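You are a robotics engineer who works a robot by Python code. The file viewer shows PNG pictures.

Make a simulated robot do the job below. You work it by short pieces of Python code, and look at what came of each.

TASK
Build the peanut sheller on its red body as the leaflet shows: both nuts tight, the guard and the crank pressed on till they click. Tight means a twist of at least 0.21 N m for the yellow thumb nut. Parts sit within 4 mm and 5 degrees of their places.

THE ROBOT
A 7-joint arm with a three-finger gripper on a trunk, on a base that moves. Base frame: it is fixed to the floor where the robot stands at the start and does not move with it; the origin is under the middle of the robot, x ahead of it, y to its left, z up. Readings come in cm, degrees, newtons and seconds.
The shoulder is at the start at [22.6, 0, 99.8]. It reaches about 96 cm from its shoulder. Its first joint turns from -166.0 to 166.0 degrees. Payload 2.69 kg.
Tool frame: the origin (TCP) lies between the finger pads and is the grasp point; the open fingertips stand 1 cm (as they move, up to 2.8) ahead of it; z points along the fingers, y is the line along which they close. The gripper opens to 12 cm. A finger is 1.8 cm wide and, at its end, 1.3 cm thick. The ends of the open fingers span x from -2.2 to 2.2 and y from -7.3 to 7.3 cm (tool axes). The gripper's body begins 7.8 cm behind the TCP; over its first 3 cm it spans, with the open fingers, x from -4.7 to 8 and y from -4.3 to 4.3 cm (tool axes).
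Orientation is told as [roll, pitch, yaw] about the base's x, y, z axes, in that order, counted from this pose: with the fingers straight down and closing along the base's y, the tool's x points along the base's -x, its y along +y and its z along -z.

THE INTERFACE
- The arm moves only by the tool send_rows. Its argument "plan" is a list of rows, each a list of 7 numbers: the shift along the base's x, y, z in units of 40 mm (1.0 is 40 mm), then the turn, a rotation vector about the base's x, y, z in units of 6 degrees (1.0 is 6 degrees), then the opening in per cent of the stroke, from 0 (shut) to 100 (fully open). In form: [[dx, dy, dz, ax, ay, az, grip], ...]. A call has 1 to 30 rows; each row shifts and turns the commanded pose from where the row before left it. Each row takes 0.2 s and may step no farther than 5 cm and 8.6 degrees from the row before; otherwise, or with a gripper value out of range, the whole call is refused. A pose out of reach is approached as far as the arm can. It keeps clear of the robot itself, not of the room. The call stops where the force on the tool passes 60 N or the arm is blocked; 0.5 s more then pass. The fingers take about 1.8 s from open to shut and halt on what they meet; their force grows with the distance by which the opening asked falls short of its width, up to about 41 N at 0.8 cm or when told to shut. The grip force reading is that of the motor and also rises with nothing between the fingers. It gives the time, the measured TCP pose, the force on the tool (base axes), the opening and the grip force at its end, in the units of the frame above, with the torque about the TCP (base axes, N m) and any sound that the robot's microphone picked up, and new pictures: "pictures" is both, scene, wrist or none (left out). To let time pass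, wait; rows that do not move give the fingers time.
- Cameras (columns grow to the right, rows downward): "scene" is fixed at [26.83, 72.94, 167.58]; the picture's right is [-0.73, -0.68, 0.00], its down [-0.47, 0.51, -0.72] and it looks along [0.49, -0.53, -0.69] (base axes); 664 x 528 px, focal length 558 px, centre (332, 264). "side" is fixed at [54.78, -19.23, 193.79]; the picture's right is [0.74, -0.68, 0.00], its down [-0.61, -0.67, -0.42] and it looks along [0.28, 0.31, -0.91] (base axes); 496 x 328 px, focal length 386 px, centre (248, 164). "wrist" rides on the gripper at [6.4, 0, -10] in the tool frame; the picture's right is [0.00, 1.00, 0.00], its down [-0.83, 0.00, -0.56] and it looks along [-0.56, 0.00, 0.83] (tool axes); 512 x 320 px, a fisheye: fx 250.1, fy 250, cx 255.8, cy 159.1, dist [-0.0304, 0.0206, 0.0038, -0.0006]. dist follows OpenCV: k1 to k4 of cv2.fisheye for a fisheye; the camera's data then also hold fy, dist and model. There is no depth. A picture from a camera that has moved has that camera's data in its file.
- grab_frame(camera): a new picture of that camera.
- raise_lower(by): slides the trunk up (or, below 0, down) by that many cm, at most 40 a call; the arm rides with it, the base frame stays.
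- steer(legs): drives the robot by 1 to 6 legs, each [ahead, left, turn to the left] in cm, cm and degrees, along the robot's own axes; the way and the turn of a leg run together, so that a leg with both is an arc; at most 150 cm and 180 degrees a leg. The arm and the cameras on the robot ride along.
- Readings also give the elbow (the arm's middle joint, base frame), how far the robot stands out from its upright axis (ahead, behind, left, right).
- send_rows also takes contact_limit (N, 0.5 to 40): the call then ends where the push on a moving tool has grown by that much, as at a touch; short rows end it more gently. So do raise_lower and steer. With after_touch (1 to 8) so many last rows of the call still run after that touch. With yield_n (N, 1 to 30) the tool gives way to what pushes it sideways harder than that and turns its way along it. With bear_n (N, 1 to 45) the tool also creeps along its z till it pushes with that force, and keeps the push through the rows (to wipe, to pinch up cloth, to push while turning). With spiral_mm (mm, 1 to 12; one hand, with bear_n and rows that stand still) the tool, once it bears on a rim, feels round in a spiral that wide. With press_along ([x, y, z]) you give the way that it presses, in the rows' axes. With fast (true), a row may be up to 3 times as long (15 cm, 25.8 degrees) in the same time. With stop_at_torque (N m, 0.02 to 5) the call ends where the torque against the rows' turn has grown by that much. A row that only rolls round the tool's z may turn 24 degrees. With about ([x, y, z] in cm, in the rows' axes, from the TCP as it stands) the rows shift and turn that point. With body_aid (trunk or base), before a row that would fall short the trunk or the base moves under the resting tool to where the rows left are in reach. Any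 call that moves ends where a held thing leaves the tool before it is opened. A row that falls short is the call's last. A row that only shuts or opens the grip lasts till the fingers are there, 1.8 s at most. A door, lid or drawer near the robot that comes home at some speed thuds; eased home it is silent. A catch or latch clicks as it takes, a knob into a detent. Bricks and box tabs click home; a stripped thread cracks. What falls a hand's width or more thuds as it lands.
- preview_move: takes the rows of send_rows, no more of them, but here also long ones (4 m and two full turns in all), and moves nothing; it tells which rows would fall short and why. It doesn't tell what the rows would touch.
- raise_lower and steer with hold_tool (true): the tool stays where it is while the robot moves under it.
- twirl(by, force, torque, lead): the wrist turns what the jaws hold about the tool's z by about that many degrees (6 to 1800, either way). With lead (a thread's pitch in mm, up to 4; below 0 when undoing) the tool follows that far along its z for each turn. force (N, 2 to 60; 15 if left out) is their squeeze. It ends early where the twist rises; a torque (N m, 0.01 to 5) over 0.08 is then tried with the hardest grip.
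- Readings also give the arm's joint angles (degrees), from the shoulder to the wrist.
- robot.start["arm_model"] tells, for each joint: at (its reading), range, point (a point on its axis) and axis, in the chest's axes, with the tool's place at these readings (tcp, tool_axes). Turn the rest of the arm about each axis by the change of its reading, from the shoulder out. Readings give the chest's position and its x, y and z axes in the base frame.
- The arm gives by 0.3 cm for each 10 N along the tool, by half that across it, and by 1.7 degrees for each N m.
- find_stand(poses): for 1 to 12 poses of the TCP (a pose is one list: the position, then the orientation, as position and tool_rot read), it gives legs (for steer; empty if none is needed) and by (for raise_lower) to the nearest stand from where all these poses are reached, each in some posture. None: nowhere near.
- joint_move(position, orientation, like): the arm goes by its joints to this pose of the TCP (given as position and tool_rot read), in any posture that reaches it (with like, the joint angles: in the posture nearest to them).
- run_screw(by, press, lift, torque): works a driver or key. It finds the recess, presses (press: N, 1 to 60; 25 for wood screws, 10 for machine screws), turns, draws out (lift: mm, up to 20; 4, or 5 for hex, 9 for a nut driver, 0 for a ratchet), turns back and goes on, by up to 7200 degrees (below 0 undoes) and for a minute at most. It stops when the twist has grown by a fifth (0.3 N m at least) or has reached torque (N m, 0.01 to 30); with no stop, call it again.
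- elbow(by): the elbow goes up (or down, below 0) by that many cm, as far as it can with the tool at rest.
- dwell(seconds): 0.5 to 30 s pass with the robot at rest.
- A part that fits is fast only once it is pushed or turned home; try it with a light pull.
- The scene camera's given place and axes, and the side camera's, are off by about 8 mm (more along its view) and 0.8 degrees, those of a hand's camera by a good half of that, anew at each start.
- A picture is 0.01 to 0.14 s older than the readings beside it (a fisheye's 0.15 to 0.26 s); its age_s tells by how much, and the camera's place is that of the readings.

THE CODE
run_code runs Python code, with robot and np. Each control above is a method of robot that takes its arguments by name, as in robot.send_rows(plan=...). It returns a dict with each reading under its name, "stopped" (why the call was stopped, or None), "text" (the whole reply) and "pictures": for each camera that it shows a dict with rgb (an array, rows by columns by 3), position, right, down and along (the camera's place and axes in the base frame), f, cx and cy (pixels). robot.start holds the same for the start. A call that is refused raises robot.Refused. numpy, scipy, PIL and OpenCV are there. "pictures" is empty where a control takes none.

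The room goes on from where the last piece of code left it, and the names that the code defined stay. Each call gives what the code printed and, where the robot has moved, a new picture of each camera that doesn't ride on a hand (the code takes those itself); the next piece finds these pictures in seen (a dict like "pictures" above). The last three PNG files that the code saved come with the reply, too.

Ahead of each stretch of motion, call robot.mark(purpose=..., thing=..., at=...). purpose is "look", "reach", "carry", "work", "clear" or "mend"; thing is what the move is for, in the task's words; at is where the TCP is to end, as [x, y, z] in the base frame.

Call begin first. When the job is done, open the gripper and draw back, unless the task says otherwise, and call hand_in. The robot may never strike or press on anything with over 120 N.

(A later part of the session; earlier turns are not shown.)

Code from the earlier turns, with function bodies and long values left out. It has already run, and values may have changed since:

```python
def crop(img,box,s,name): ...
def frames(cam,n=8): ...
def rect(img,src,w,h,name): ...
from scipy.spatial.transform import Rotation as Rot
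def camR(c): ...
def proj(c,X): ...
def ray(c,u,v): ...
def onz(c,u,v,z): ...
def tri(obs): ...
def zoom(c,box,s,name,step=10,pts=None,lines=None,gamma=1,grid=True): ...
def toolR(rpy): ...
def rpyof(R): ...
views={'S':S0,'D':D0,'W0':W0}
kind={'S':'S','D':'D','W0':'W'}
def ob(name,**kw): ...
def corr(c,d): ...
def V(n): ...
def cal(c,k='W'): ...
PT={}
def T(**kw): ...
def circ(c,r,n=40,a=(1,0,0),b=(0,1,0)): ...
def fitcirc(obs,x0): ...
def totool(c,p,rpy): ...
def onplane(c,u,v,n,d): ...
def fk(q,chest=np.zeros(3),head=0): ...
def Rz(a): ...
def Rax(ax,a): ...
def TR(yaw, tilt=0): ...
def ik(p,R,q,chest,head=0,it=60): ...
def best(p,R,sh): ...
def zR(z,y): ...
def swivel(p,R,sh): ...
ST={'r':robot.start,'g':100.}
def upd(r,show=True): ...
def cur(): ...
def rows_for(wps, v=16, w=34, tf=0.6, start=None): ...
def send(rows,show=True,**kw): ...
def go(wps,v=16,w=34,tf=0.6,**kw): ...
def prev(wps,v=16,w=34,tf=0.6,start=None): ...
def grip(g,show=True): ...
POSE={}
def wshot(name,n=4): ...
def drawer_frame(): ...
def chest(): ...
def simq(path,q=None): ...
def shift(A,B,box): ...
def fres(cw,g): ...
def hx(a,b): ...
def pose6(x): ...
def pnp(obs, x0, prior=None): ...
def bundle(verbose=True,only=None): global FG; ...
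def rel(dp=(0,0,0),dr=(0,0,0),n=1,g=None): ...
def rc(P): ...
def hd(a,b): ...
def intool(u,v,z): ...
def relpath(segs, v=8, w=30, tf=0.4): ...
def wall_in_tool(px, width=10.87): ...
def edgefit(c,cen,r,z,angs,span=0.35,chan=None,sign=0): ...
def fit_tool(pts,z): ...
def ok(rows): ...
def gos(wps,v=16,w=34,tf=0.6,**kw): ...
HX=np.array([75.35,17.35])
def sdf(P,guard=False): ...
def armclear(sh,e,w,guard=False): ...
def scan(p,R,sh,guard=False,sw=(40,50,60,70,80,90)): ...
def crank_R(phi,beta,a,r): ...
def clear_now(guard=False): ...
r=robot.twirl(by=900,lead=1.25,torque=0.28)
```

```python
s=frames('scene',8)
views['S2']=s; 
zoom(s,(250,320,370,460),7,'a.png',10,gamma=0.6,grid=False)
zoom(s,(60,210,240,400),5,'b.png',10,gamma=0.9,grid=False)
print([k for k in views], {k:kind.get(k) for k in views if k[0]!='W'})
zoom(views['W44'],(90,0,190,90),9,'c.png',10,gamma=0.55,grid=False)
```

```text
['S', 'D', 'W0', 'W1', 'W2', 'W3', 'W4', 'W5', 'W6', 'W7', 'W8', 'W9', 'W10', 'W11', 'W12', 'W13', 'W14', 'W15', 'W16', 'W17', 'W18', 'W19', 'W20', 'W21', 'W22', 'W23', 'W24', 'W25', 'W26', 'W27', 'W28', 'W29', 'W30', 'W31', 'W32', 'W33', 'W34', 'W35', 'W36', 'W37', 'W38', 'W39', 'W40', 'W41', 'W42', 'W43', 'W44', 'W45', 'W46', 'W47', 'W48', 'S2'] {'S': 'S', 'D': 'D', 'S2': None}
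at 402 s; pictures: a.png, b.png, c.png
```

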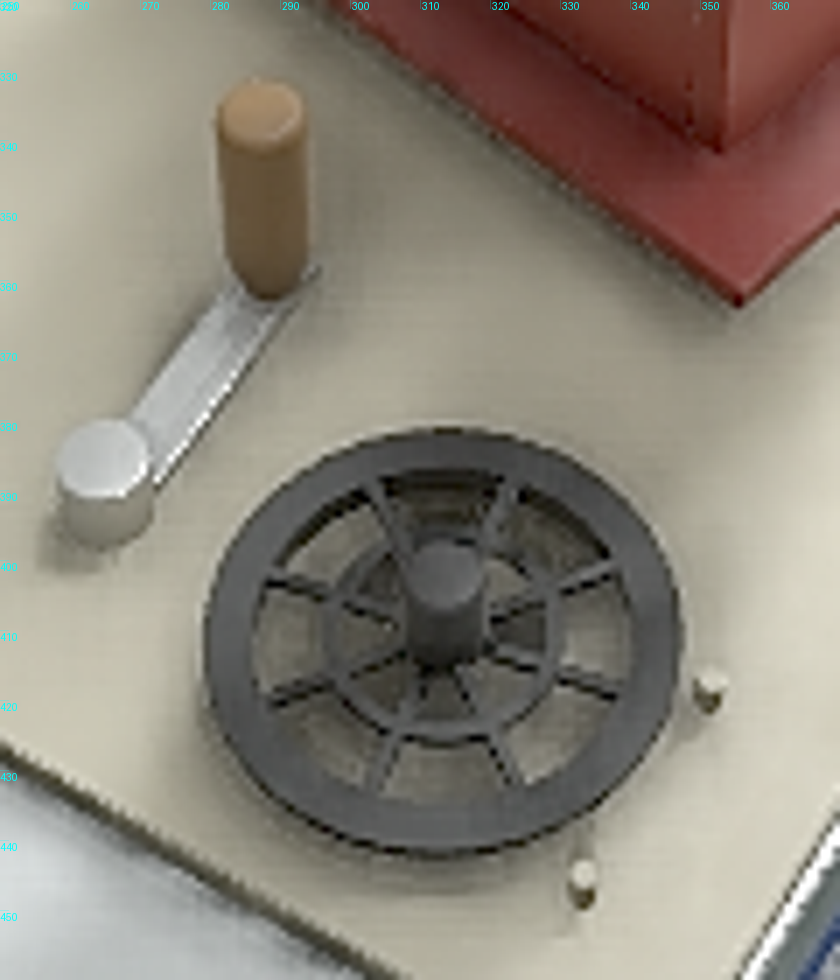

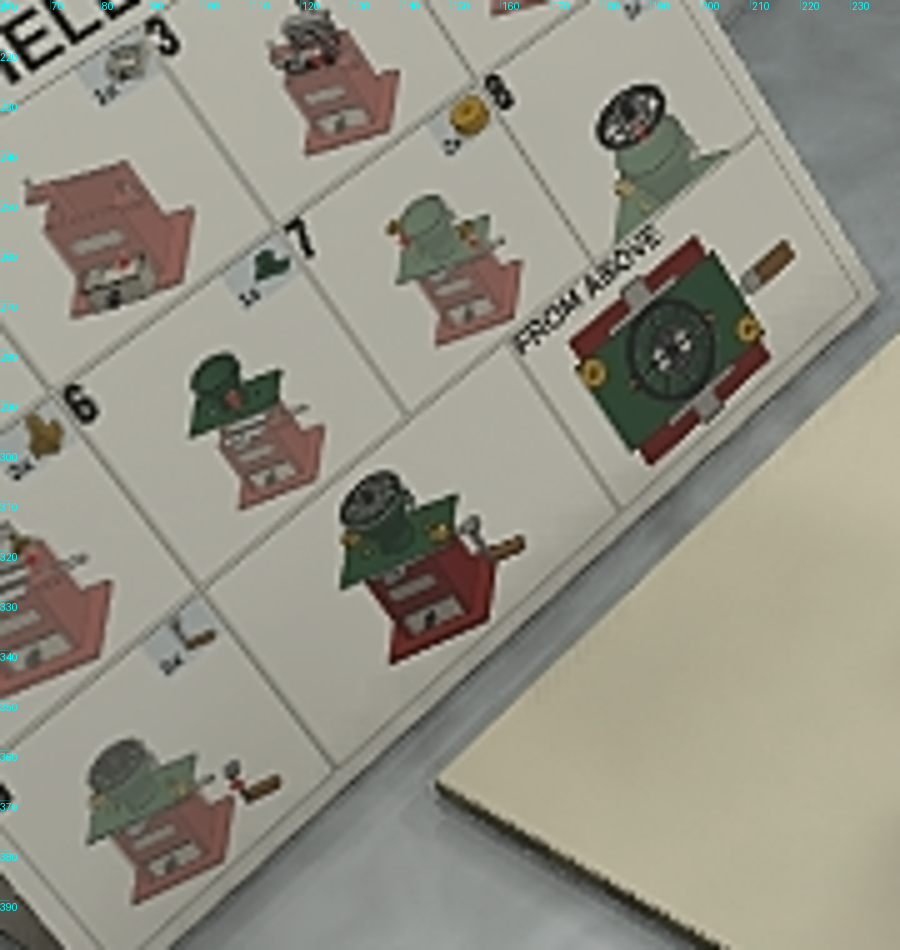

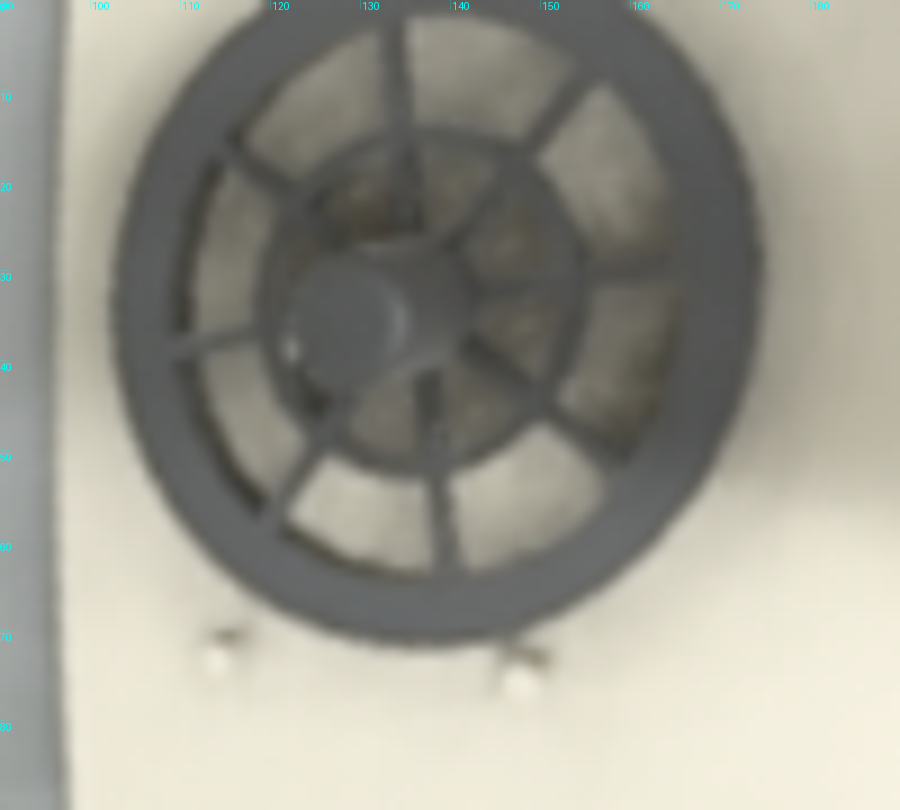

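```python
S=V('S')
sp=[(302.7,431.8),(322.8,431.3),(336.8,418.3),(336.2,400.2),(321.6,388),(302,388.3),(287.3,401.3),(287,419.6)]
P=np.array([onz(S,u,v,84.0) for u,v in sp]); c0=P.mean(0); print(c0, np.round(np.degrees(np.arctan2(*(P-c0)[:,[1,0]].T))%45,1), np.linalg.norm((P-c0)[:,:2],axis=1))
W=V('W44')
sp=[(139.8,63),(158.5,50.5),(165,28.7),(155.2,8),(115.5,15.8),(109.5,38),(120.3,57)]
P=np.array([onz(W,u,v,84.0) for u,v in sp]); print(np.round(np.degrees(np.arctan2(*(P-np.array([64.0,38.1,0]))[:,[1,0]].T))%45,1))
# which wrist views see the leaflet's top view best
Lp=T(S=(192.5,278),D=(246,99)) if False else None
best=[]
P0=np.array([104.5,31.5,87.0])
for k in views:
    if k[0]=='W' and k in POSE:
        try:
            c=V(k); q=proj(c,[P0])[0]; d=np.linalg.norm(np.array(c['position'])-P0)
            if 20<q[0]<490 and 15<q[1]<250 and (P0-np.array(c['position']))@np.array(c['along'])>0: best.append((round(d,1),k,np.round(q)))
        except Exception as e: pass
print(sorted(best,key=lambda x:x[0]))
```

```text
[64.232 38.206 84.   ] [24.7 23.1 21.8 22.7 23.6 22.5 23.5 23.9] [4.483 4.545 4.557 4.55  4.622 4.659 4.618 4.628]
[23.8 25.8 23.8 22.2 21.1 21.7 23. ]
[(np.float64(26.9), 'W2', array([399., 230.])), (np.float64(37.0), 'W35', array([449.,  17.])), (np.float64(37.7), 'W37', array([55., 51.])), (np.float64(38.9), 'W23', array([64., 16.])), (np.float64(39.0), 'W34', array([435.,  15.])), (np.float64(40.2), 'W36', array([ 87., 145.])), (np.float64(49.6), 'W12', array([373., 236.])), (np.float64(49.6), 'W48', array([476., 142.])), (np.float64(53.9), 'W11', array([363., 205.])), (np.float64(60.6), 'W1', array([365., 205.]))]
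at 402 s; pictures: none, as the robot has not moved
```

```python
zoom(views['W2'],(340,170,460,290),7,'a.png',10,gamma=0.6,grid=False)
s=frames('scene',24)
zoom(s,(168,250,222,305),16,'b.png',10,gamma=0.5,grid=False)
d=frames('side',24)
zoom(d,(226,82,266,120),20,'c.png',10,gamma=0.6,grid=False)
```

```text
at 402 s; pictures: a.png, b.png, c.png
```

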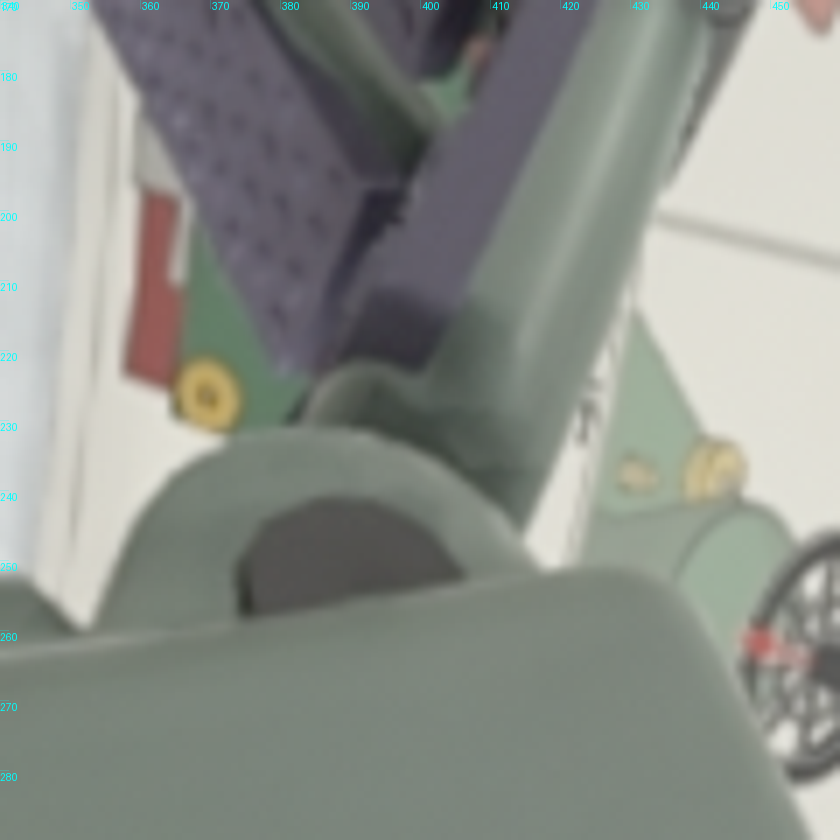

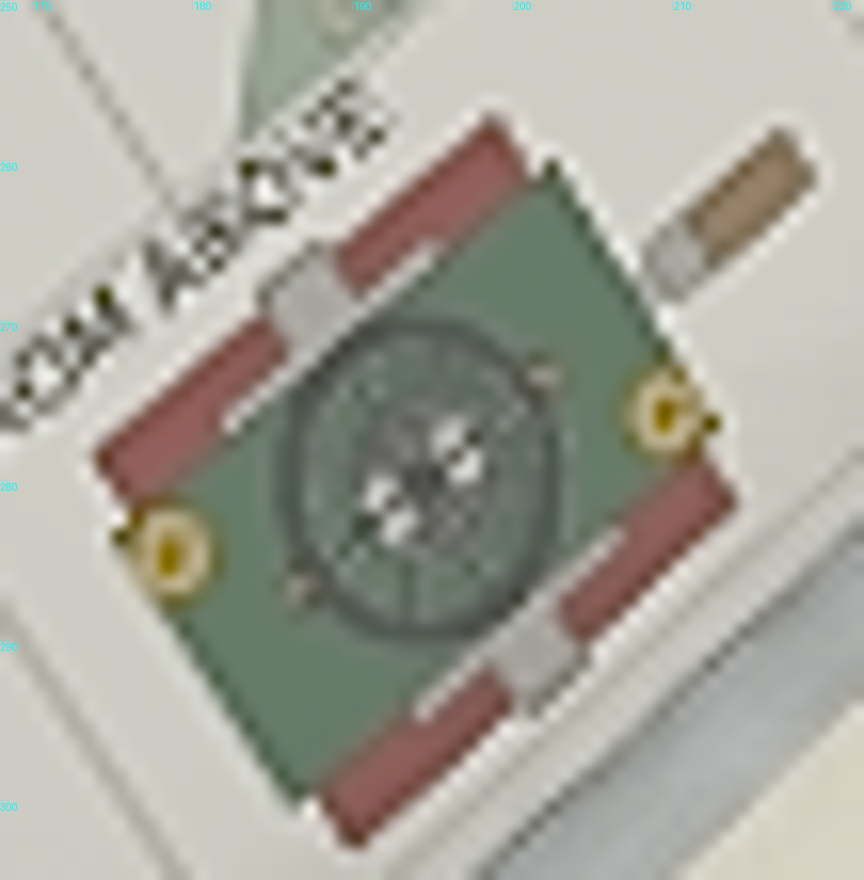

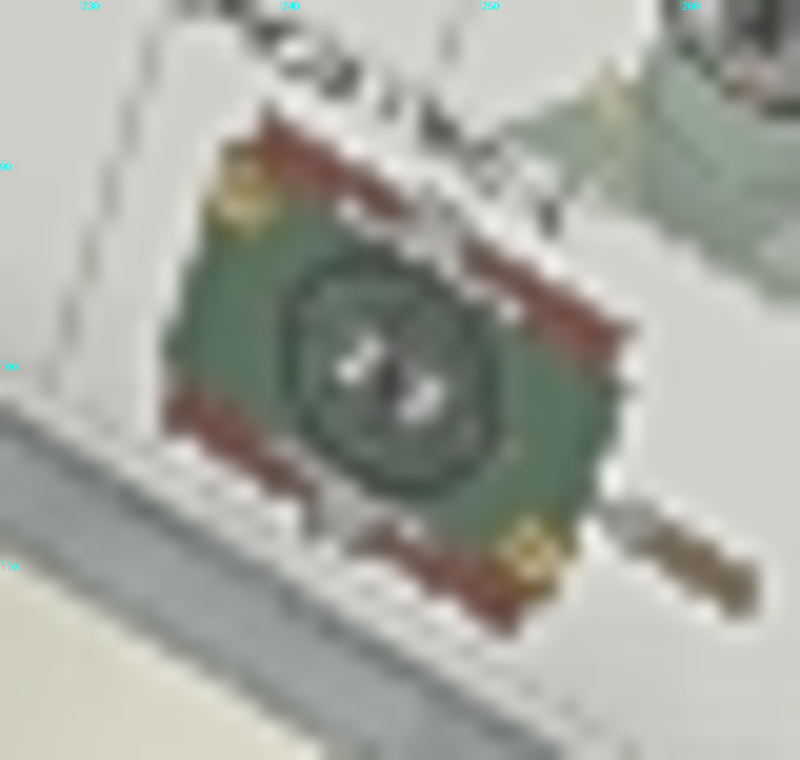

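```python
def chain(poses,g=30):
    p,R=cur(); rows=[]
    for q,Q in poses:
        rows.append([float(x) for x in list((np.array(q)-p)/4)+list(np.degrees(Rot.from_matrix(Q@R.T).as_rotvec())/6)+[g]]); p,R=np.array(q,float),Q
    return robot.preview_move(plan=rows)['text']
for y0,y1 in [(-62.6,-40.5),(-62.6,-85.5),(-90,-113),(-120,-143),(-150,-173)]:
  for zt in (114.3,115.2):
    print(y0,y1,zt,chain([((65.7,21.2,106.2),TR(-62.6)),((64.5,29,106.5),TR((y0-62.6)/2)),((64,38.1,92),TR(y0)),((64,38.1,87.15),TR(y0)),((64,38.1,100),TR(y0)),((67,32,112),TR(y1)),((69,28,zt),TR(y1)),((75.35,17.35,zt),TR(y1)),((75.35,17.35,113),TR(y1))]))
sh=(27.7,51.6,103.3)
for q in [(64,38.1,87.15),(67,32,112),(69,28,114.3),(75.35,17.35,114.3),(75.35,17.35,113)]:
    print(q,scan(q,TR(-85),sh,sw=(10,20,30,40,50,60,70,80,90)))
```

```text
-62.6 -40.5 114.3 would fall short: row 7, 8 (row 7: the arm would meet the robot's body; short by 2.4 cm and 0.0 degrees; another posture of the arm reaches the last pose; with body_aid the robot looks for a place from which the rows are in reach)
-62.6 -40.5 115.2 would fall short: row 7, 8 (row 7: the arm would meet the robot's body; short by 3.4 cm and 0.0 degrees; another posture of the arm reaches the last pose; with body_aid the robot looks for a place from which the rows are in reach)
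-62.6 -85.5 114.3 would fall short: row 7, 8 (row 7: the arm would meet the robot's body; short by 2.4 cm and 0.0 degrees; another posture of the arm reaches the last pose; with body_aid the robot looks for a place from which the rows are in reach)
-62.6 -85.5 115.2 would fall short: row 7, 8 (row 7: the arm would meet the robot's body; short by 3.4 cm and 0.0 degrees; another posture of the arm reaches the last pose; with body_aid the robot looks for a place from which the rows are in reach)
-90 -113 114.3 would fall short: row 7, 8 (row 7: the arm would meet the robot's body; short by 2.4 cm and 0.0 degrees; another posture of the arm reaches the last pose; with body_aid the robot looks for a place from which the rows are in reach)
-90 -113 115.2 would fall short: row 7, 8 (row 7: the arm would meet the robot's body; short by 3.4 cm and 0.0 degrees; another posture of the arm reaches the last pose; with body_aid the robot looks for a place from which the rows are in reach)
-120 -143 114.3 would fall short: row 7, 8 (row 7: the arm would meet the robot's body; short by 2.7 cm and 0.0 degrees; another posture of the arm reaches the last pose; with body_aid the robot looks for a place from which the rows are in reach)
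-120 -143 115.2 would fall short: row 7, 8 (row 7: the arm would meet the robot's body; short by 3.7 cm and 0.0 degrees; another posture of the arm reaches the last pose; with body_aid the robot looks for a place from which the rows are in reach)
-150 -173 114.3 would fall short: row 7, 8 (row 7: the arm would meet the robot's body; short by 2.5 cm and 0.0 degrees; another posture of the arm reaches the last pose; with body_aid the robot looks for a place from which the rows are in reach)
-150 -173 115.2 would fall short: row 7, 8 (row 7: the arm would meet the robot's body; short by 3.6 cm and 0.0 degrees; another posture of the arm reaches the last pose; with body_aid the robot looks for a place from which the rows are in reach)
(64, 38.1, 87.15) 10:-36/11 20:-30/11 30:-23/11 40:-14/11 50:-6/11 60:2/11 70:11/11 80:20/10 90:20/9
(67, 32, 112) 10:-45/21 20:-39/21 30:-32/21 40:-24/21 50:-17/21 60:-10/21 70:-3/21 80:3/21 90:1/21
(69, 28, 114.3) 10:-41/22 20:-36/22 30:-30/22 40:-24/22 50:-17/22 60:-11/22 70:-4/22 80:1/22 90:-1/21
(75.35, 17.35, 114.3) 10:-21/22 20:-19/22 30:-17/22 40:-13/22 50:-10/21 60:-6/20 70:-1/20 80:1/19 90:-2/17
(75.35, 17.35, 113) 10:-21/20 20:-19/20 30:-17/20 40:-13/20 50:-9/20 60:-5/20 70:-1/19 80:3/18 90:-1/17
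at 402 s; pictures: scene, side
```

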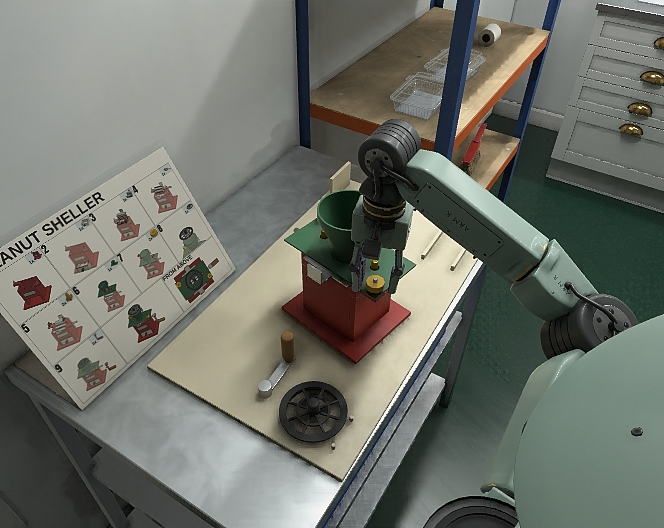

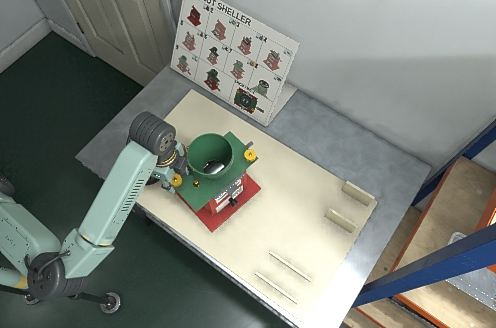

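```python
print(TR(-40,15)); print(TR(-40,-15))
for tl in (-8,-12,-16,-20,-25):
  for y0,y1 in [(-62.6,-40.5),(-40,-63),(-25,-48)]:
    out=[]
    for zt in (114.5,115.5,116.5,117.5):
        t=chain([((65.7,21.2,106.2),TR(-62.6)),((64.5,29,106.5),TR((y0-62.6)/2,tl/2)),((64,38.1,92),TR(y0,tl)),((64,38.1,87.15),TR(y0,tl)),((64,38.1,100),TR(y0,tl)),((67,32,112),TR(y1,tl)),((69,28,zt),TR(y1,tl)),((75.35,17.35,zt),TR(y1,tl)),((75.35,17.35,113),TR(y1,tl))])
        out.append('ok' if 'every row' in t else t[18:95])
        if out[-1]!='ok': break
    print(tl,y0,y1,out)
```

```text
[[-0.74   0.643 -0.198]
 [ 0.621  0.766  0.166]
 [ 0.259  0.    -0.966]]
[[-0.74   0.643  0.198]
 [ 0.621  0.766 -0.166]
 [-0.259  0.    -0.966]]
-8 -62.6 -40.5 ['ok', 'ok', "row 7, 8 (row 7: the arm would meet the robot's body; short by 1.6 cm and 0.0"]
-8 -40 -63 ["row 7 (row 7: the arm would meet the robot's body; short by 1.6 cm and 0.0 de"]
-8 -25 -48 ['ok', "row 7 (row 7: the arm would meet the robot's body; short by 0.9 cm and 0.0 de"]
-12 -62.6 -40.5 ['ok', 'ok', 'ok', "row 7 (row 7: the arm would meet the robot's body; short by 1.2 cm and 0.0 de"]
-12 -40 -63 ["row 7 (row 7: the arm would meet the robot's body; short by 1.0 cm and 0.0 de"]
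-12 -25 -48 ['ok', 'ok', "row 7 (row 7: the arm would meet the robot's body; short by 1.0 cm and 0.0 de"]
-16 -62.6 -40.5 ['ok', 'ok', 'ok', 'ok']
-16 -40 -63 ['ok', "row 7 (row 7: the arm would meet the robot's body; short by 2.5 cm and 0.0 de"]
-16 -25 -48 ['ok', 'ok', 'ok', "row 7 (row 7: the arm would meet the robot's body; short by 1.2 cm and 0.0 de"]
-20 -62.6 -40.5 ['ok', 'ok', 'ok', 'ok']
-20 -40 -63 ['ok', "row 7 (row 7: the arm would meet the robot's body; short by 2.3 cm and 0.0 de"]
-20 -25 -48 ['ok', 'ok', 'ok', 'ok']
-25 -62.6 -40.5 ['ok', 'ok', 'ok', 'ok']
-25 -40 -63 ['ok', "row 7 (row 7: the arm would meet the robot's body; short by 1.9 cm and 0.0 de"]
-25 -25 -48 ['ok', 'ok', 'ok', 'ok']
at 402 s; pictures: scene, side
```

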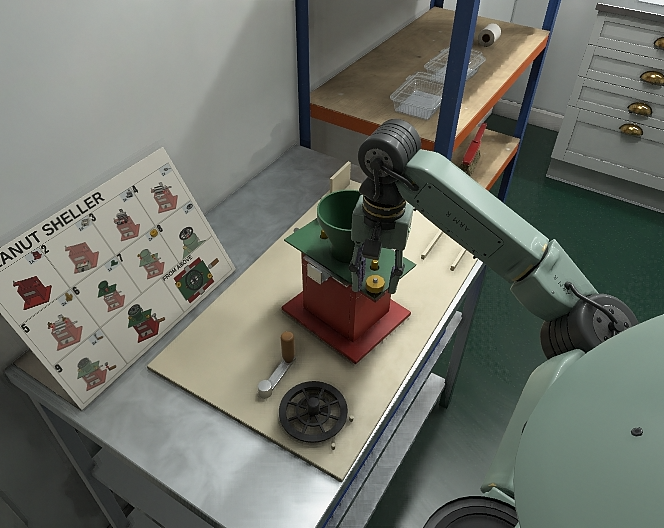

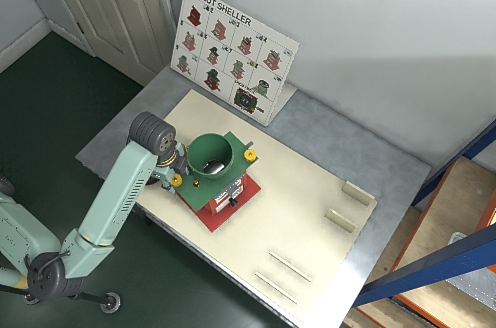

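```python
p,R=cur()
Rg=TR(-60,-12); G=np.array([64.05,38.12,85.5]); tg=G-Rg@np.array([-0.1,0,2.0]); print(tg)
hov=tg-3.6*Rg[:,2]
wps=[(p+[0,0,3.0],R,38,8),((64.2,27,107),TR(-62,-3),38),((63.0,36.5,101),TR(-60,-10),38),(tg-8*Rg[:,2],Rg,38),(hov,Rg,38,10)]
rows,path=rows_for(wps,16,34,0.6); print(len(rows))
print([round(float(sdf(q+2.8*Q[:,2])[0]),1) for q,Q in path])
robot.mark(purpose='reach',thing='guard',at=list(tg))
if ok(rows):
    r=send(rows); print(clear_now())
    upd(robot.dwell(seconds=0.5),False)
    c=wshot('W49')
    zoom(V('W49'),(130,10,380,210),4,'a.png',20,gamma=0.6,pts=[PT['gk'],[64,38.1,84.05]])
```

```text
[63.793 38.565 87.436]
15
[-1.4, -0.7, 0.3, 1.2, 2.6, 5.0, 7.6, 10.1, 12.3, 14.2, 15.3, 15.7, 15.7, 15.5, 15.4]
t 405.5 stop None p [63.25, 39.34, 91.07] rot [0.0, -11.9, -60.1] F [0.7, -0.1, -0.1] M [0.01, 0.01, -0.01] open 4.51 ff 0.0 q [82.9, 106.9, -77.7, 131.4, -80.4, 91.9, -69.8] elb [35.22, 18.17, 114.2] chz 103.19 {"joints allow a turn about the tool's z of": [90.0, -100.0]}
15.370032477238755
at 406 s; pictures: scene, side, a.png
```

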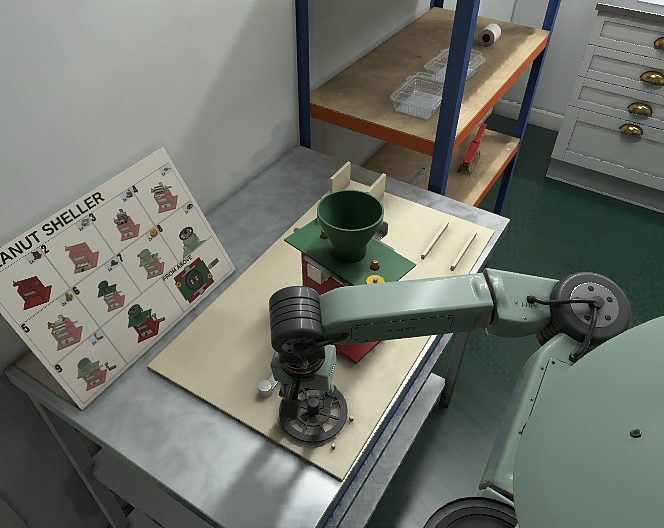

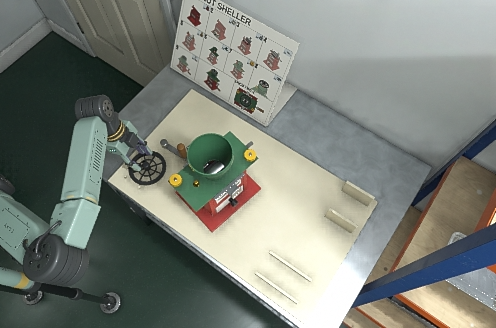

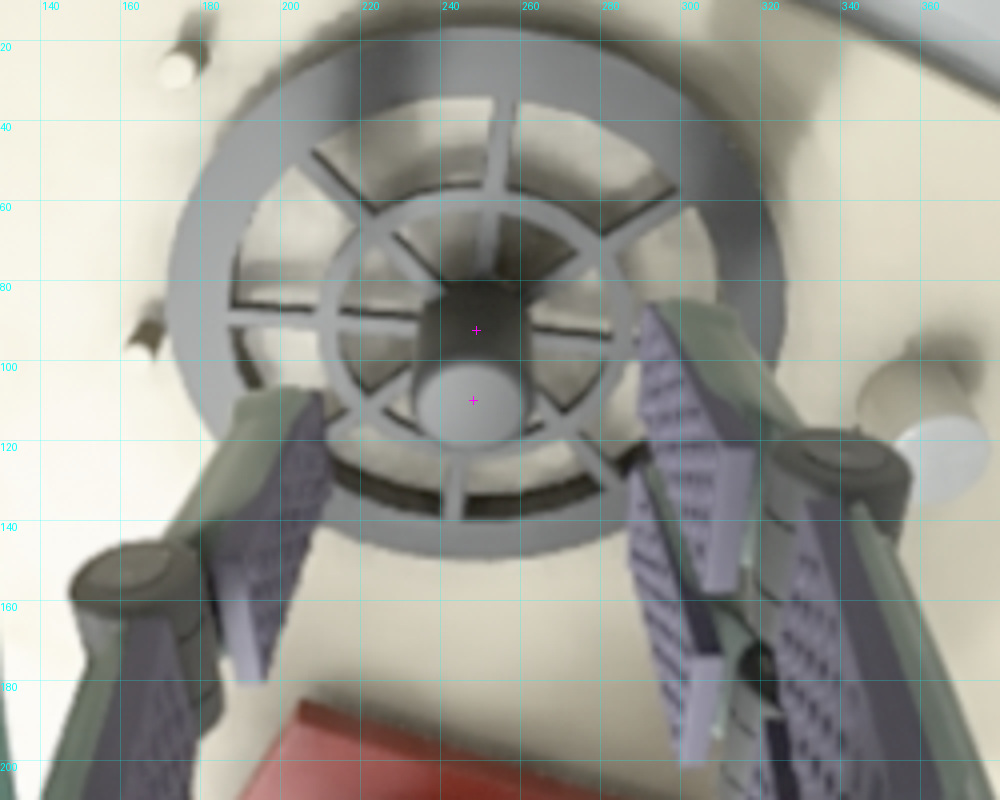

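```python
zoom(V('W49'),(160,10,340,160),6,'a.png',10,gamma=0.7,grid=False)
from scipy.optimize import least_squares
from scipy import ndimage as ndi
def edge_fit(c,centre,z,r0,angs,sign,span=0.5):
    # subpixel radial edges of a horizontal circle
    g=c['rgb'].astype(float).mean(2); out=[]
    for a in angs:
        rs=np.linspace(r0-span,r0+span,41); P=np.c_[centre[0]+rs*np.cos(np.radians(a)),centre[1]+rs*np.sin(np.radians(a)),np.full(41,z)]
        q=proj(c,P); v=ndi.map_coordinates(g,[q[:,1]-0.5,q[:,0]-0.5],order=3); d=sign*np.gradient(v); k=d.argmax()
        if 2<k<38: out.append(q[k])
    return np.array(out)
W=V('W49'); S=dict(V('S')); S['rgb']=s['rgb']
# junctions of spokes with the middle ring
JW={113:(253.0,60.0),68:(281.0,71.3),158:(224.0,64.3),203:(212.0,89.8),248:(222.3,112.3),338:(271.2,116.2),293:(244.5,121.8)}
for a,(u,v) in JW.items(): print(a,np.round(onz(W,u,v,84.05),2))
print('knob',onz(W,247.3,111.6,86.36))
```

```text
113 [62.94 40.58 84.05]
68 [65.09 40.81 84.05]
158 [61.32 39.33 84.05]
203 [61.45 37.   84.05]
248 [63.02 35.48 84.05]
338 [66.61 37.05 84.05]
293 [65.02 35.49 84.05]
knob [63.999 37.944 86.36 ]
at 406 s; pictures: a.png
```

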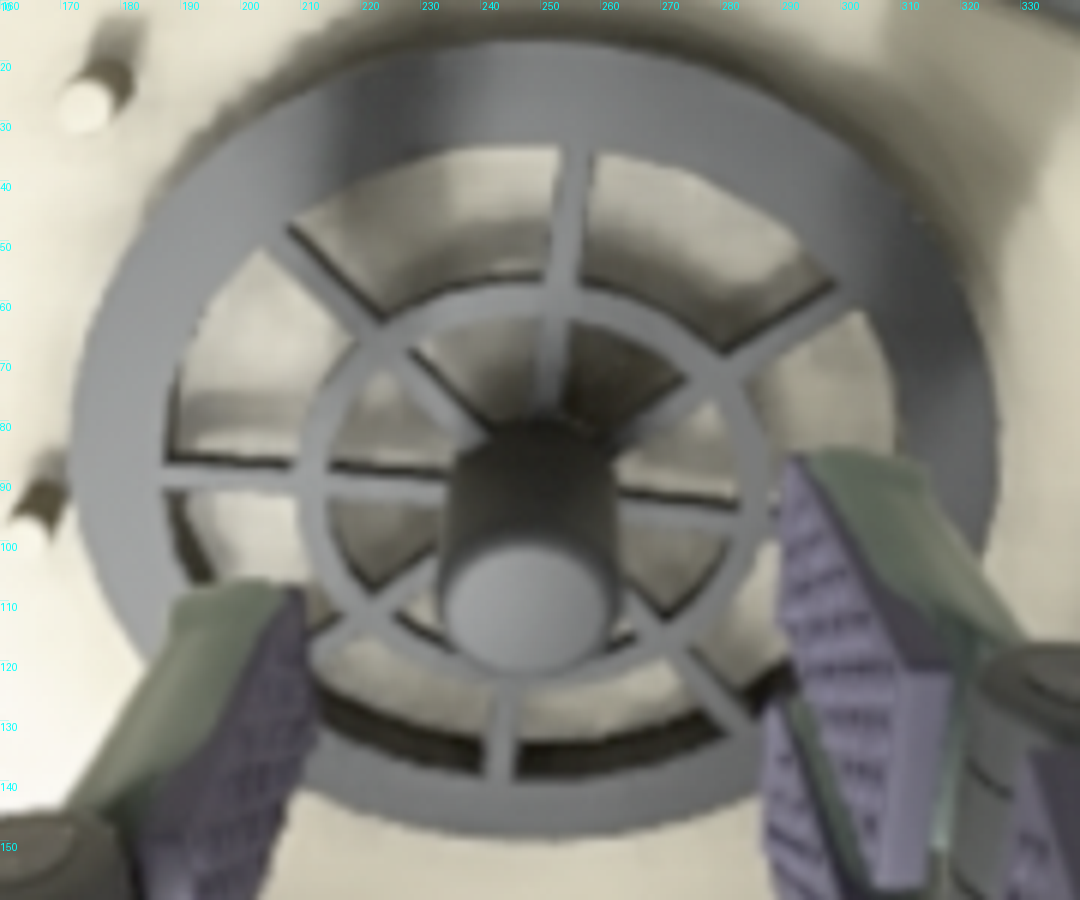

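```python
p,R=cur()
G=np.array([64.0,38.05,85.45]); tg=G-R@np.array([-0.1,-0.05,2.0]); d=tg-p; print(d)
rows=relpath([(d*np.array([1,1,1])*0.5,None,34),(d,None,28)],v=6)
if ok(rows): r=send(rows)
upd(robot.dwell(seconds=0.5),False)
c=wshot('W50')
zoom(V('W50'),(130,10,380,210),4,'a.png',20,gamma=0.7,pts=[[64,38.05,86.36],[64,38.05,83.95]])
```

```text
[ 0.549 -0.813 -3.704]
t 407.8 stop None p [63.91, 38.51, 87.4] rot [0.1, -11.7, -60.2] F [0.2, 0.8, 2.2] M [0.09, -0.05, -0.03] open 3.36 ff 0.4 q [82.8, 104.6, -83.2, 131.8, -85.7, 89.2, -70.0] elb [35.73, 17.41, 112.56] chz 103.19 {"joints allow a turn about the tool's z of": [240.0, -100.0]}
at 408 s; pictures: scene, side, a.png
```

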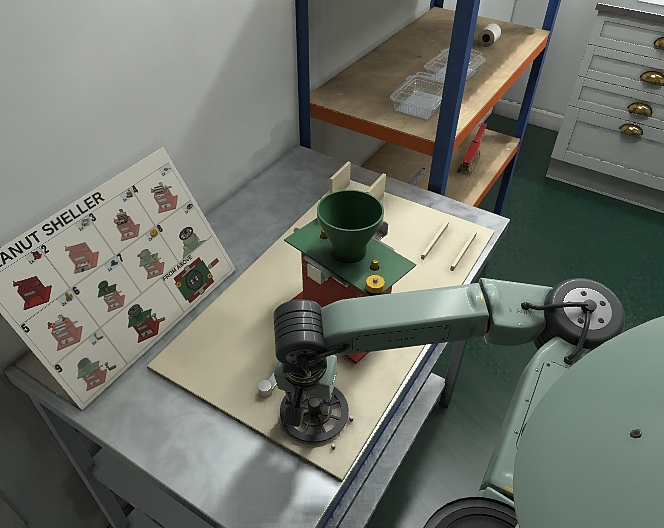

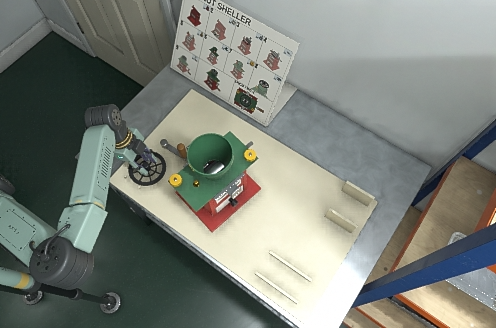

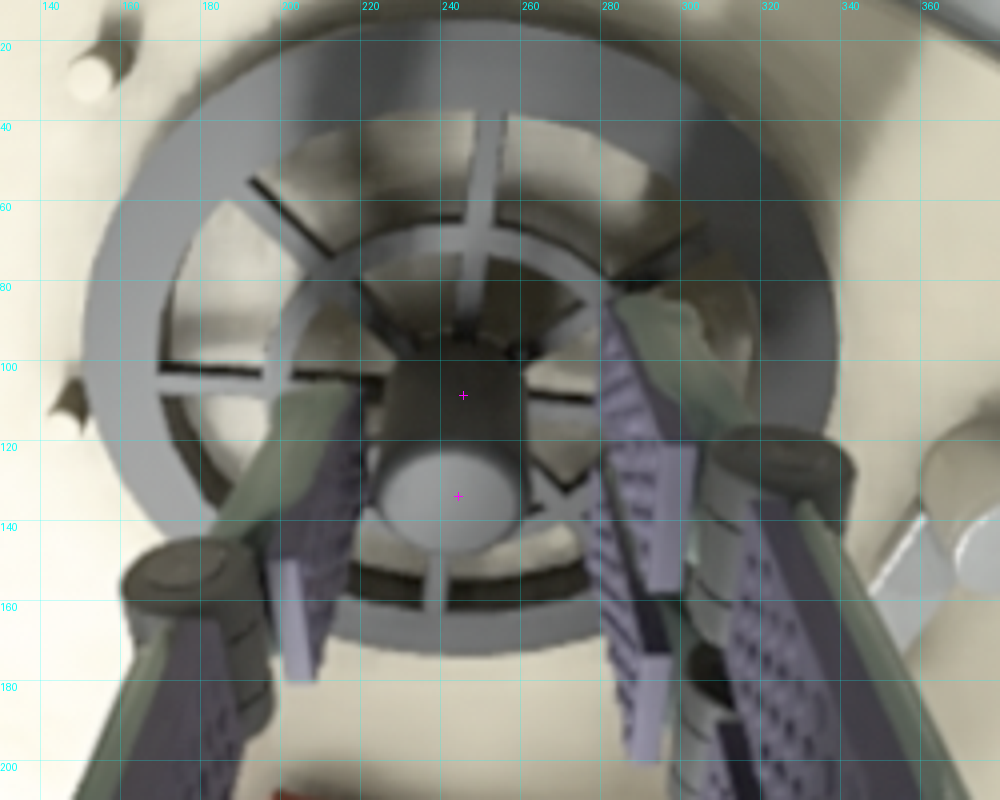

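```python
print(ST['r']['mean force'],ST['r']['ft_torque'])
p,R=cur(); W=V('W50')
kt=onz(W,242.7,135.3,86.36); print(kt, R.T@(kt-p), R.T@(kt-[0,0,0.9]-p))
g=R.T@(kt-[0,0,0.9]-p)
d=R@np.array([g[0]+0.1,g[1]+0.08,0]); d[2]=0.12; print(d)
rows=rel(d,n=1,g=26)+[[0,0,0,0,0,0,5.0]]
r=send(rows)
upd(robot.dwell(seconds=0.5))
c=wshot('W51')
zoom(V('W51'),(130,10,380,210),4,'a.png',20,gamma=0.7,pts=[[64,38.05,86.36],[64,38.05,83.95]])
```

```text
[0.64, 0.51, 2.32] [0.11, -0.07, -0.03]
[63.945 37.921 86.36 ] [-0.311 -0.256  1.126] [-0.129 -0.257  2.007]
[-0.14  -0.113  0.12 ]
t 409.4 stop None p [63.73, 38.39, 87.43] rot [0.2, -12.2, -60.2] F [0.5, -0.6, 0.7] M [0.01, 0.02, -0.01] open 2.16 ff 38.7 q [83.2, 104.7, -83.1, 132.3, -86.1, 89.1, -69.7] elb [35.28, 17.46, 112.43] chz 103.19 {"joints allow a turn about the tool's z of": [240.0, -100.0]}
t 409.9 stop None p [63.74, 38.39, 87.43] rot [0.2, -12.2, -60.2] F [-0.1, 0.2, -0.3] M [-0.02, 0.02, 0.04] open 2.16 ff 41.4 q [83.1, 104.7, -83.1, 132.3, -86.1, 89.1, -69.7] elb [35.11, 17.56, 112.35] chz 103.19 {'mean force': [-0.39, 0.2, 0.21]}
at 410 s; pictures: scene, side, a.png
```

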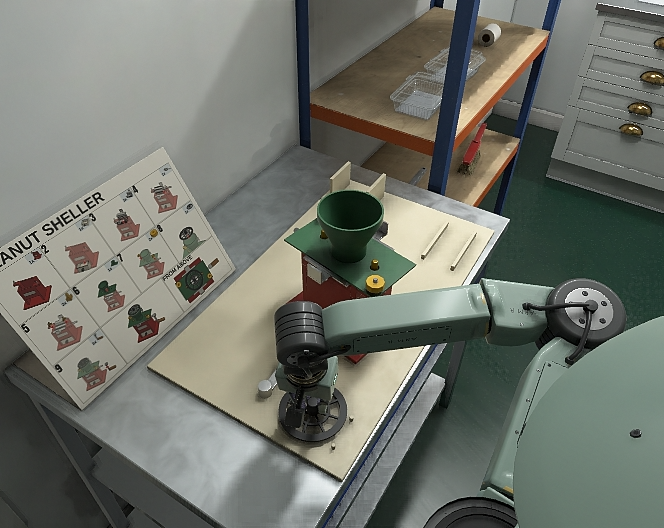

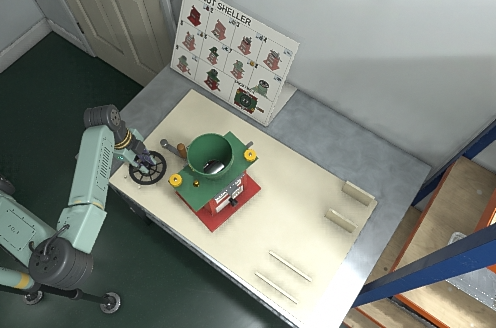

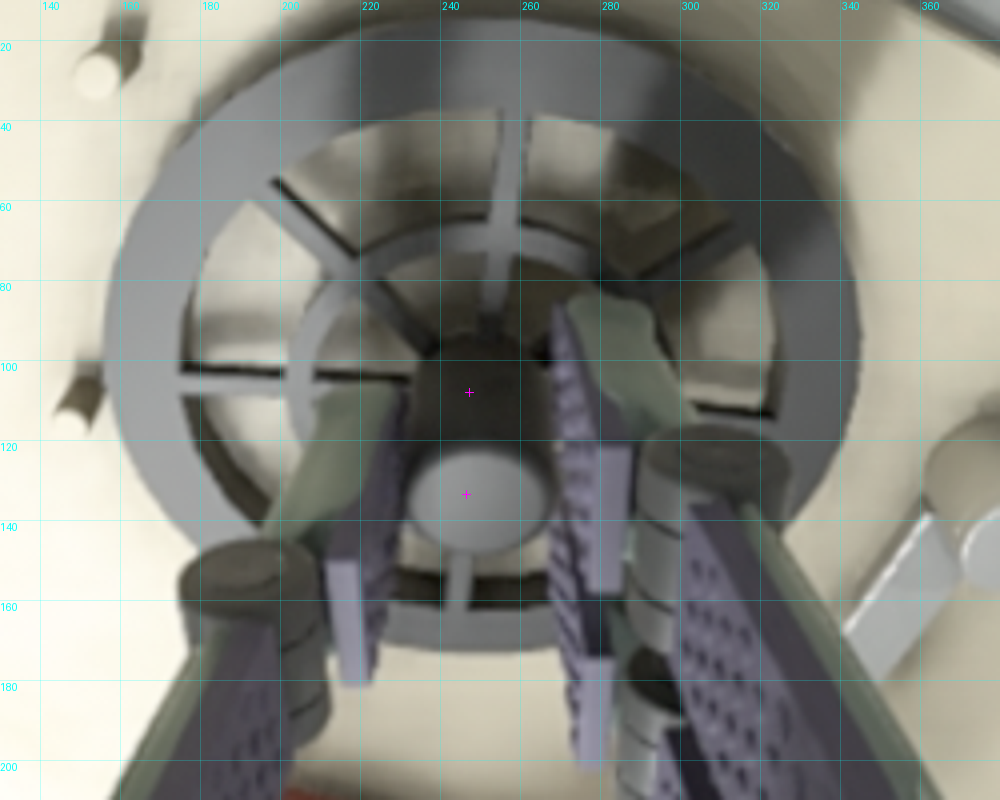

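```python
p,R=cur(); W=V('W51')
kt=onz(W,249.3,135.3,86.36); print(kt)
JW={113:(254.8,68.5),158:(217.5,77),203:(205,106)}
for a,(u,v) in JW.items(): print(a,np.round(onz(W,u,v,84.0),2))
gt=R.T@(np.array([kt[0],kt[1]+0.05,83.15])-p); print('guard bottom centre in tool',gt)
GA_t=R.T@np.array([0,0,1.0])
R1=Rz(22.3)@R
def tcp_for(c,Q): return np.array(c,float)-Q@gt
seat=tcp_for((HX[0],HX[1],109.1),R1); print(seat)
robot.mark(purpose='carry',thing='guard',at=list(seat))
wps=[(p+[0,0,4],R,5,10),(tcp_for((65,36.5,97),Rz(8)@R),Rz(8)@R,5),(tcp_for((67,32.5,108),R1),R1,5),(tcp_for((69.5,27.8,111.2),R1),R1,5),(tcp_for((HX[0],HX[1],111.2),R1),R1,5,10)]
rows,path=rows_for(wps,16,34,0.6); print(len(rows))
print([(round(float(np.linalg.norm((q+Q@gt)[:2]-HX)),1),round(float((q+Q@gt)[2]),1)) for q,Q in path])
if ok(rows):
    r=send(rows)
    upd(robot.dwell(seconds=0.5))
    c=wshot('W52')
    zoom(V('W52'),(110,0,390,220),3.6,'a.png',20,gamma=0.7,lines=[[(HX[0]+5.65*np.cos(a),HX[1]+5.65*np.sin(a),109.7) for a in np.linspace(0,2*np.pi,40)]])
    zoom(V('W52'),(110,0,390,220),3.6,'b.png',20,gamma=0.7,grid=False)
```

```text
[64.183 38.017 86.36 ]
113 [63.06 40.62 84.  ]
158 [61.49 39.17 84.  ]
203 [61.64 37.   84.  ]
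guard bottom centre in tool [0.415 0.209 4.29 ]
[ 74.818  17.481 113.38 ]
20
[(23.5, 83.5), (23.5, 84.5), (23.4, 86.3), (23.2, 88.8), (22.7, 91.7), (22.1, 94.8), (21.2, 97.8), (20.2, 100.8), (19.0, 103.7), (17.6, 106.4), (15.6, 108.6), (13.3, 110.2), (11.0, 110.9), (8.9, 111.2), (6.9, 111.2), (4.9, 111.2), (2.9, 111.2), (1.3, 111.2), (0.4, 111.2), (0.0, 111.2)]
t 414.2 stop None p [74.93, 17.48, 115.51] rot [0.1, -12.0, -37.7] F [-0.6, -0.2, 0.7] M [-0.02, 0.03, 0.02] open 2.16 ff 40.9 q [72.8, 114.7, -66.0, 66.6, -82.4, 110.9, -142.3] elb [40.31, 22.02, 119.39] chz 103.17 {"joints allow a turn about the tool's z of": [120.0, -30.0]}
t 414.7 stop None p [74.91, 17.5, 115.53] rot [0.2, -12.1, -37.7] F [0.9, 0.4, -0.2] M [-0.01, -0.01, 0.0] open 2.16 ff 40.8 q [72.9, 114.7, -66.0, 66.7, -82.4, 110.9, -142.2] elb [40.31, 22.02, 119.39] chz 103.18 {'mean force': [0.46, -0.36, -0.32]}
at 415 s; pictures: scene, side, a.png, b.png
```

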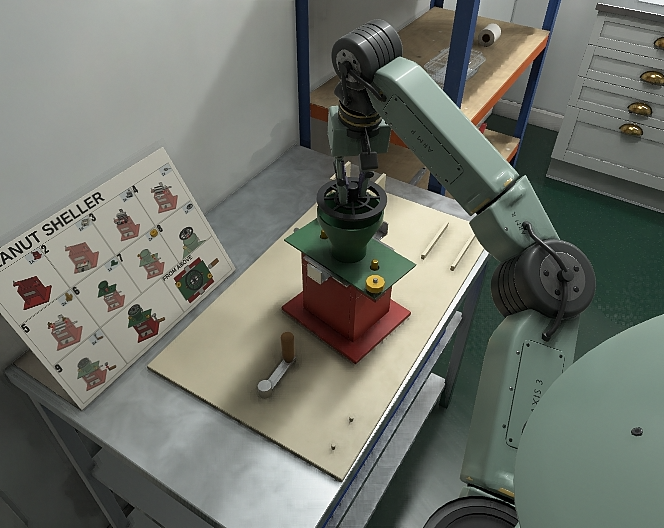

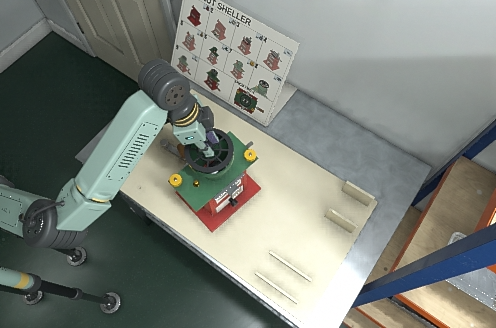

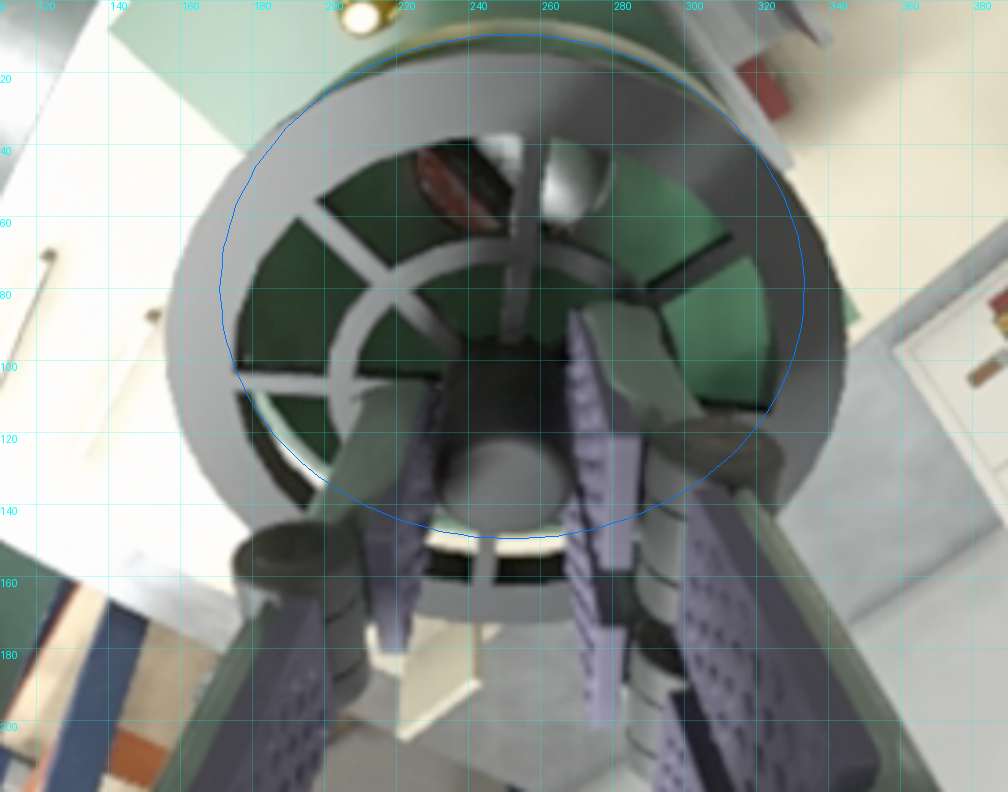

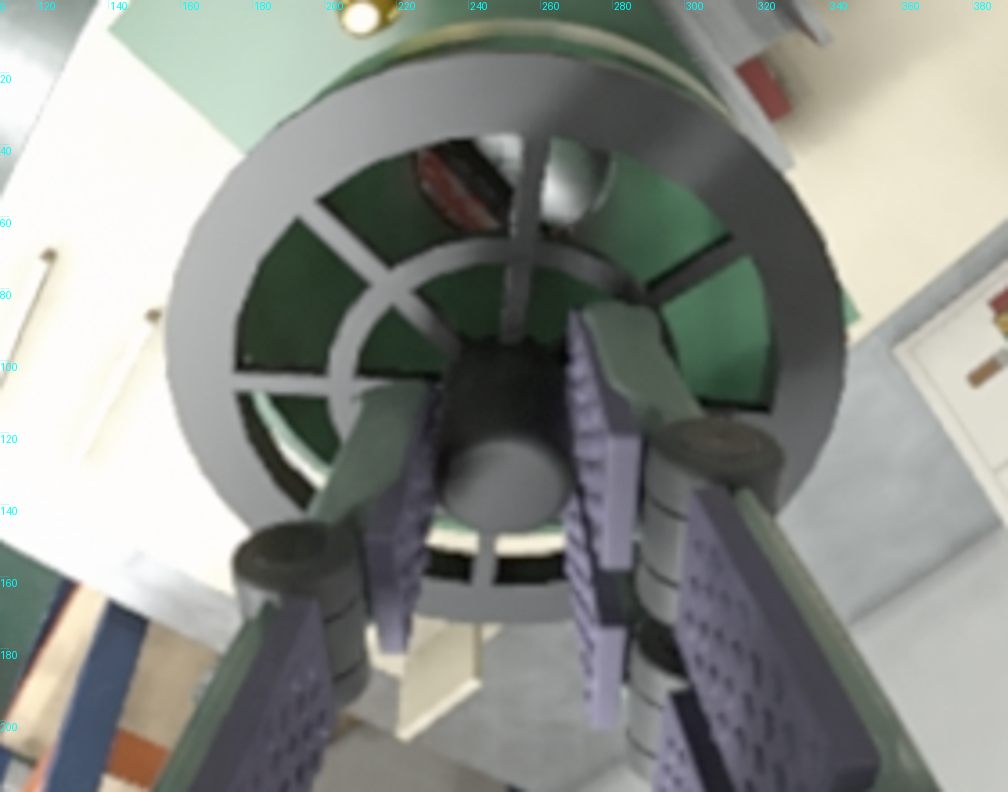

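```python
W=V('W52'); p,R=cur()
def circ(P):
    A=np.c_[2*P[:,0],2*P[:,1],np.ones(len(P))]; x=np.linalg.lstsq(A,(P[:,:2]**2).sum(1),rcond=None)[0]; r=np.sqrt(x[2]+x[0]**2+x[1]**2)
    return x[:2],r,np.linalg.norm(P[:,:2]-x[:2],axis=1)-r
zg=p[2]-87.43+83.97
def circ_edges(c,cen,z,r0,angs,sign,span=0.4):
    q=edge_fit(c,cen,z,r0,angs,sign,span); return np.array([onz(c,u,v,z) for u,v in q]),q
Pg,qg=circ_edges(W,HX,zg,5.8,list(range(15,80,6))+list(range(205,262,6))+[-43,-40,-37,-34,-31],+1)
print(circ(Pg))
Pr,qr=circ_edges(W,HX,109.7,5.65,list(range(118,160,5))+[-46,-42,-38,-34,-30,254,258,262,266,270],+1,0.3)
print(np.round(qr,1)); print(circ(Pr))
zoom(W,(160,0,340,170),6,'a.png',10,gamma=0.7,grid=False,pts=np.vstack([Pg,Pr]))
```

```text
(array([75.285, 17.268]), np.float64(5.894036853745153), array([ 0.023, -0.013,  0.01 ,  0.031, -0.008,  0.011, -0.031, -0.013,  0.023, -0.027, -0.012, -0.015, -0.018,  0.001,  0.001,  0.002,  0.044,
        0.048,  0.012, -0.021, -0.056, -0.01 , -0.005,  0.021]))
[[291.   18.4]
 [283.5  15.2]
 [275.4  12.9]
 [267.2  10.9]
 [258.8   9.9]
 [250.2  10. ]
 [241.8  10.8]
 [233.4  11.9]
 [225.4  14.2]
 [243.1 148.6]
 [247.8 149.4]
 [252.5 148.8]
 [257.2 148.6]
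 [261.9 148.5]
 [189.4 123.3]
 [192.8 126.4]
 [196.1 129.6]]
(array([75.337, 17.379]), np.float64(5.59485570920554), array([ 0.008,  0.009, -0.006,  0.01 ,  0.011, -0.003, -0.016,  0.   , -0.013,  0.01 ,  0.054, -0.022, -0.038, -0.009,  0.005, -0.009,  0.007]))
at 415 s; pictures: a.png
```

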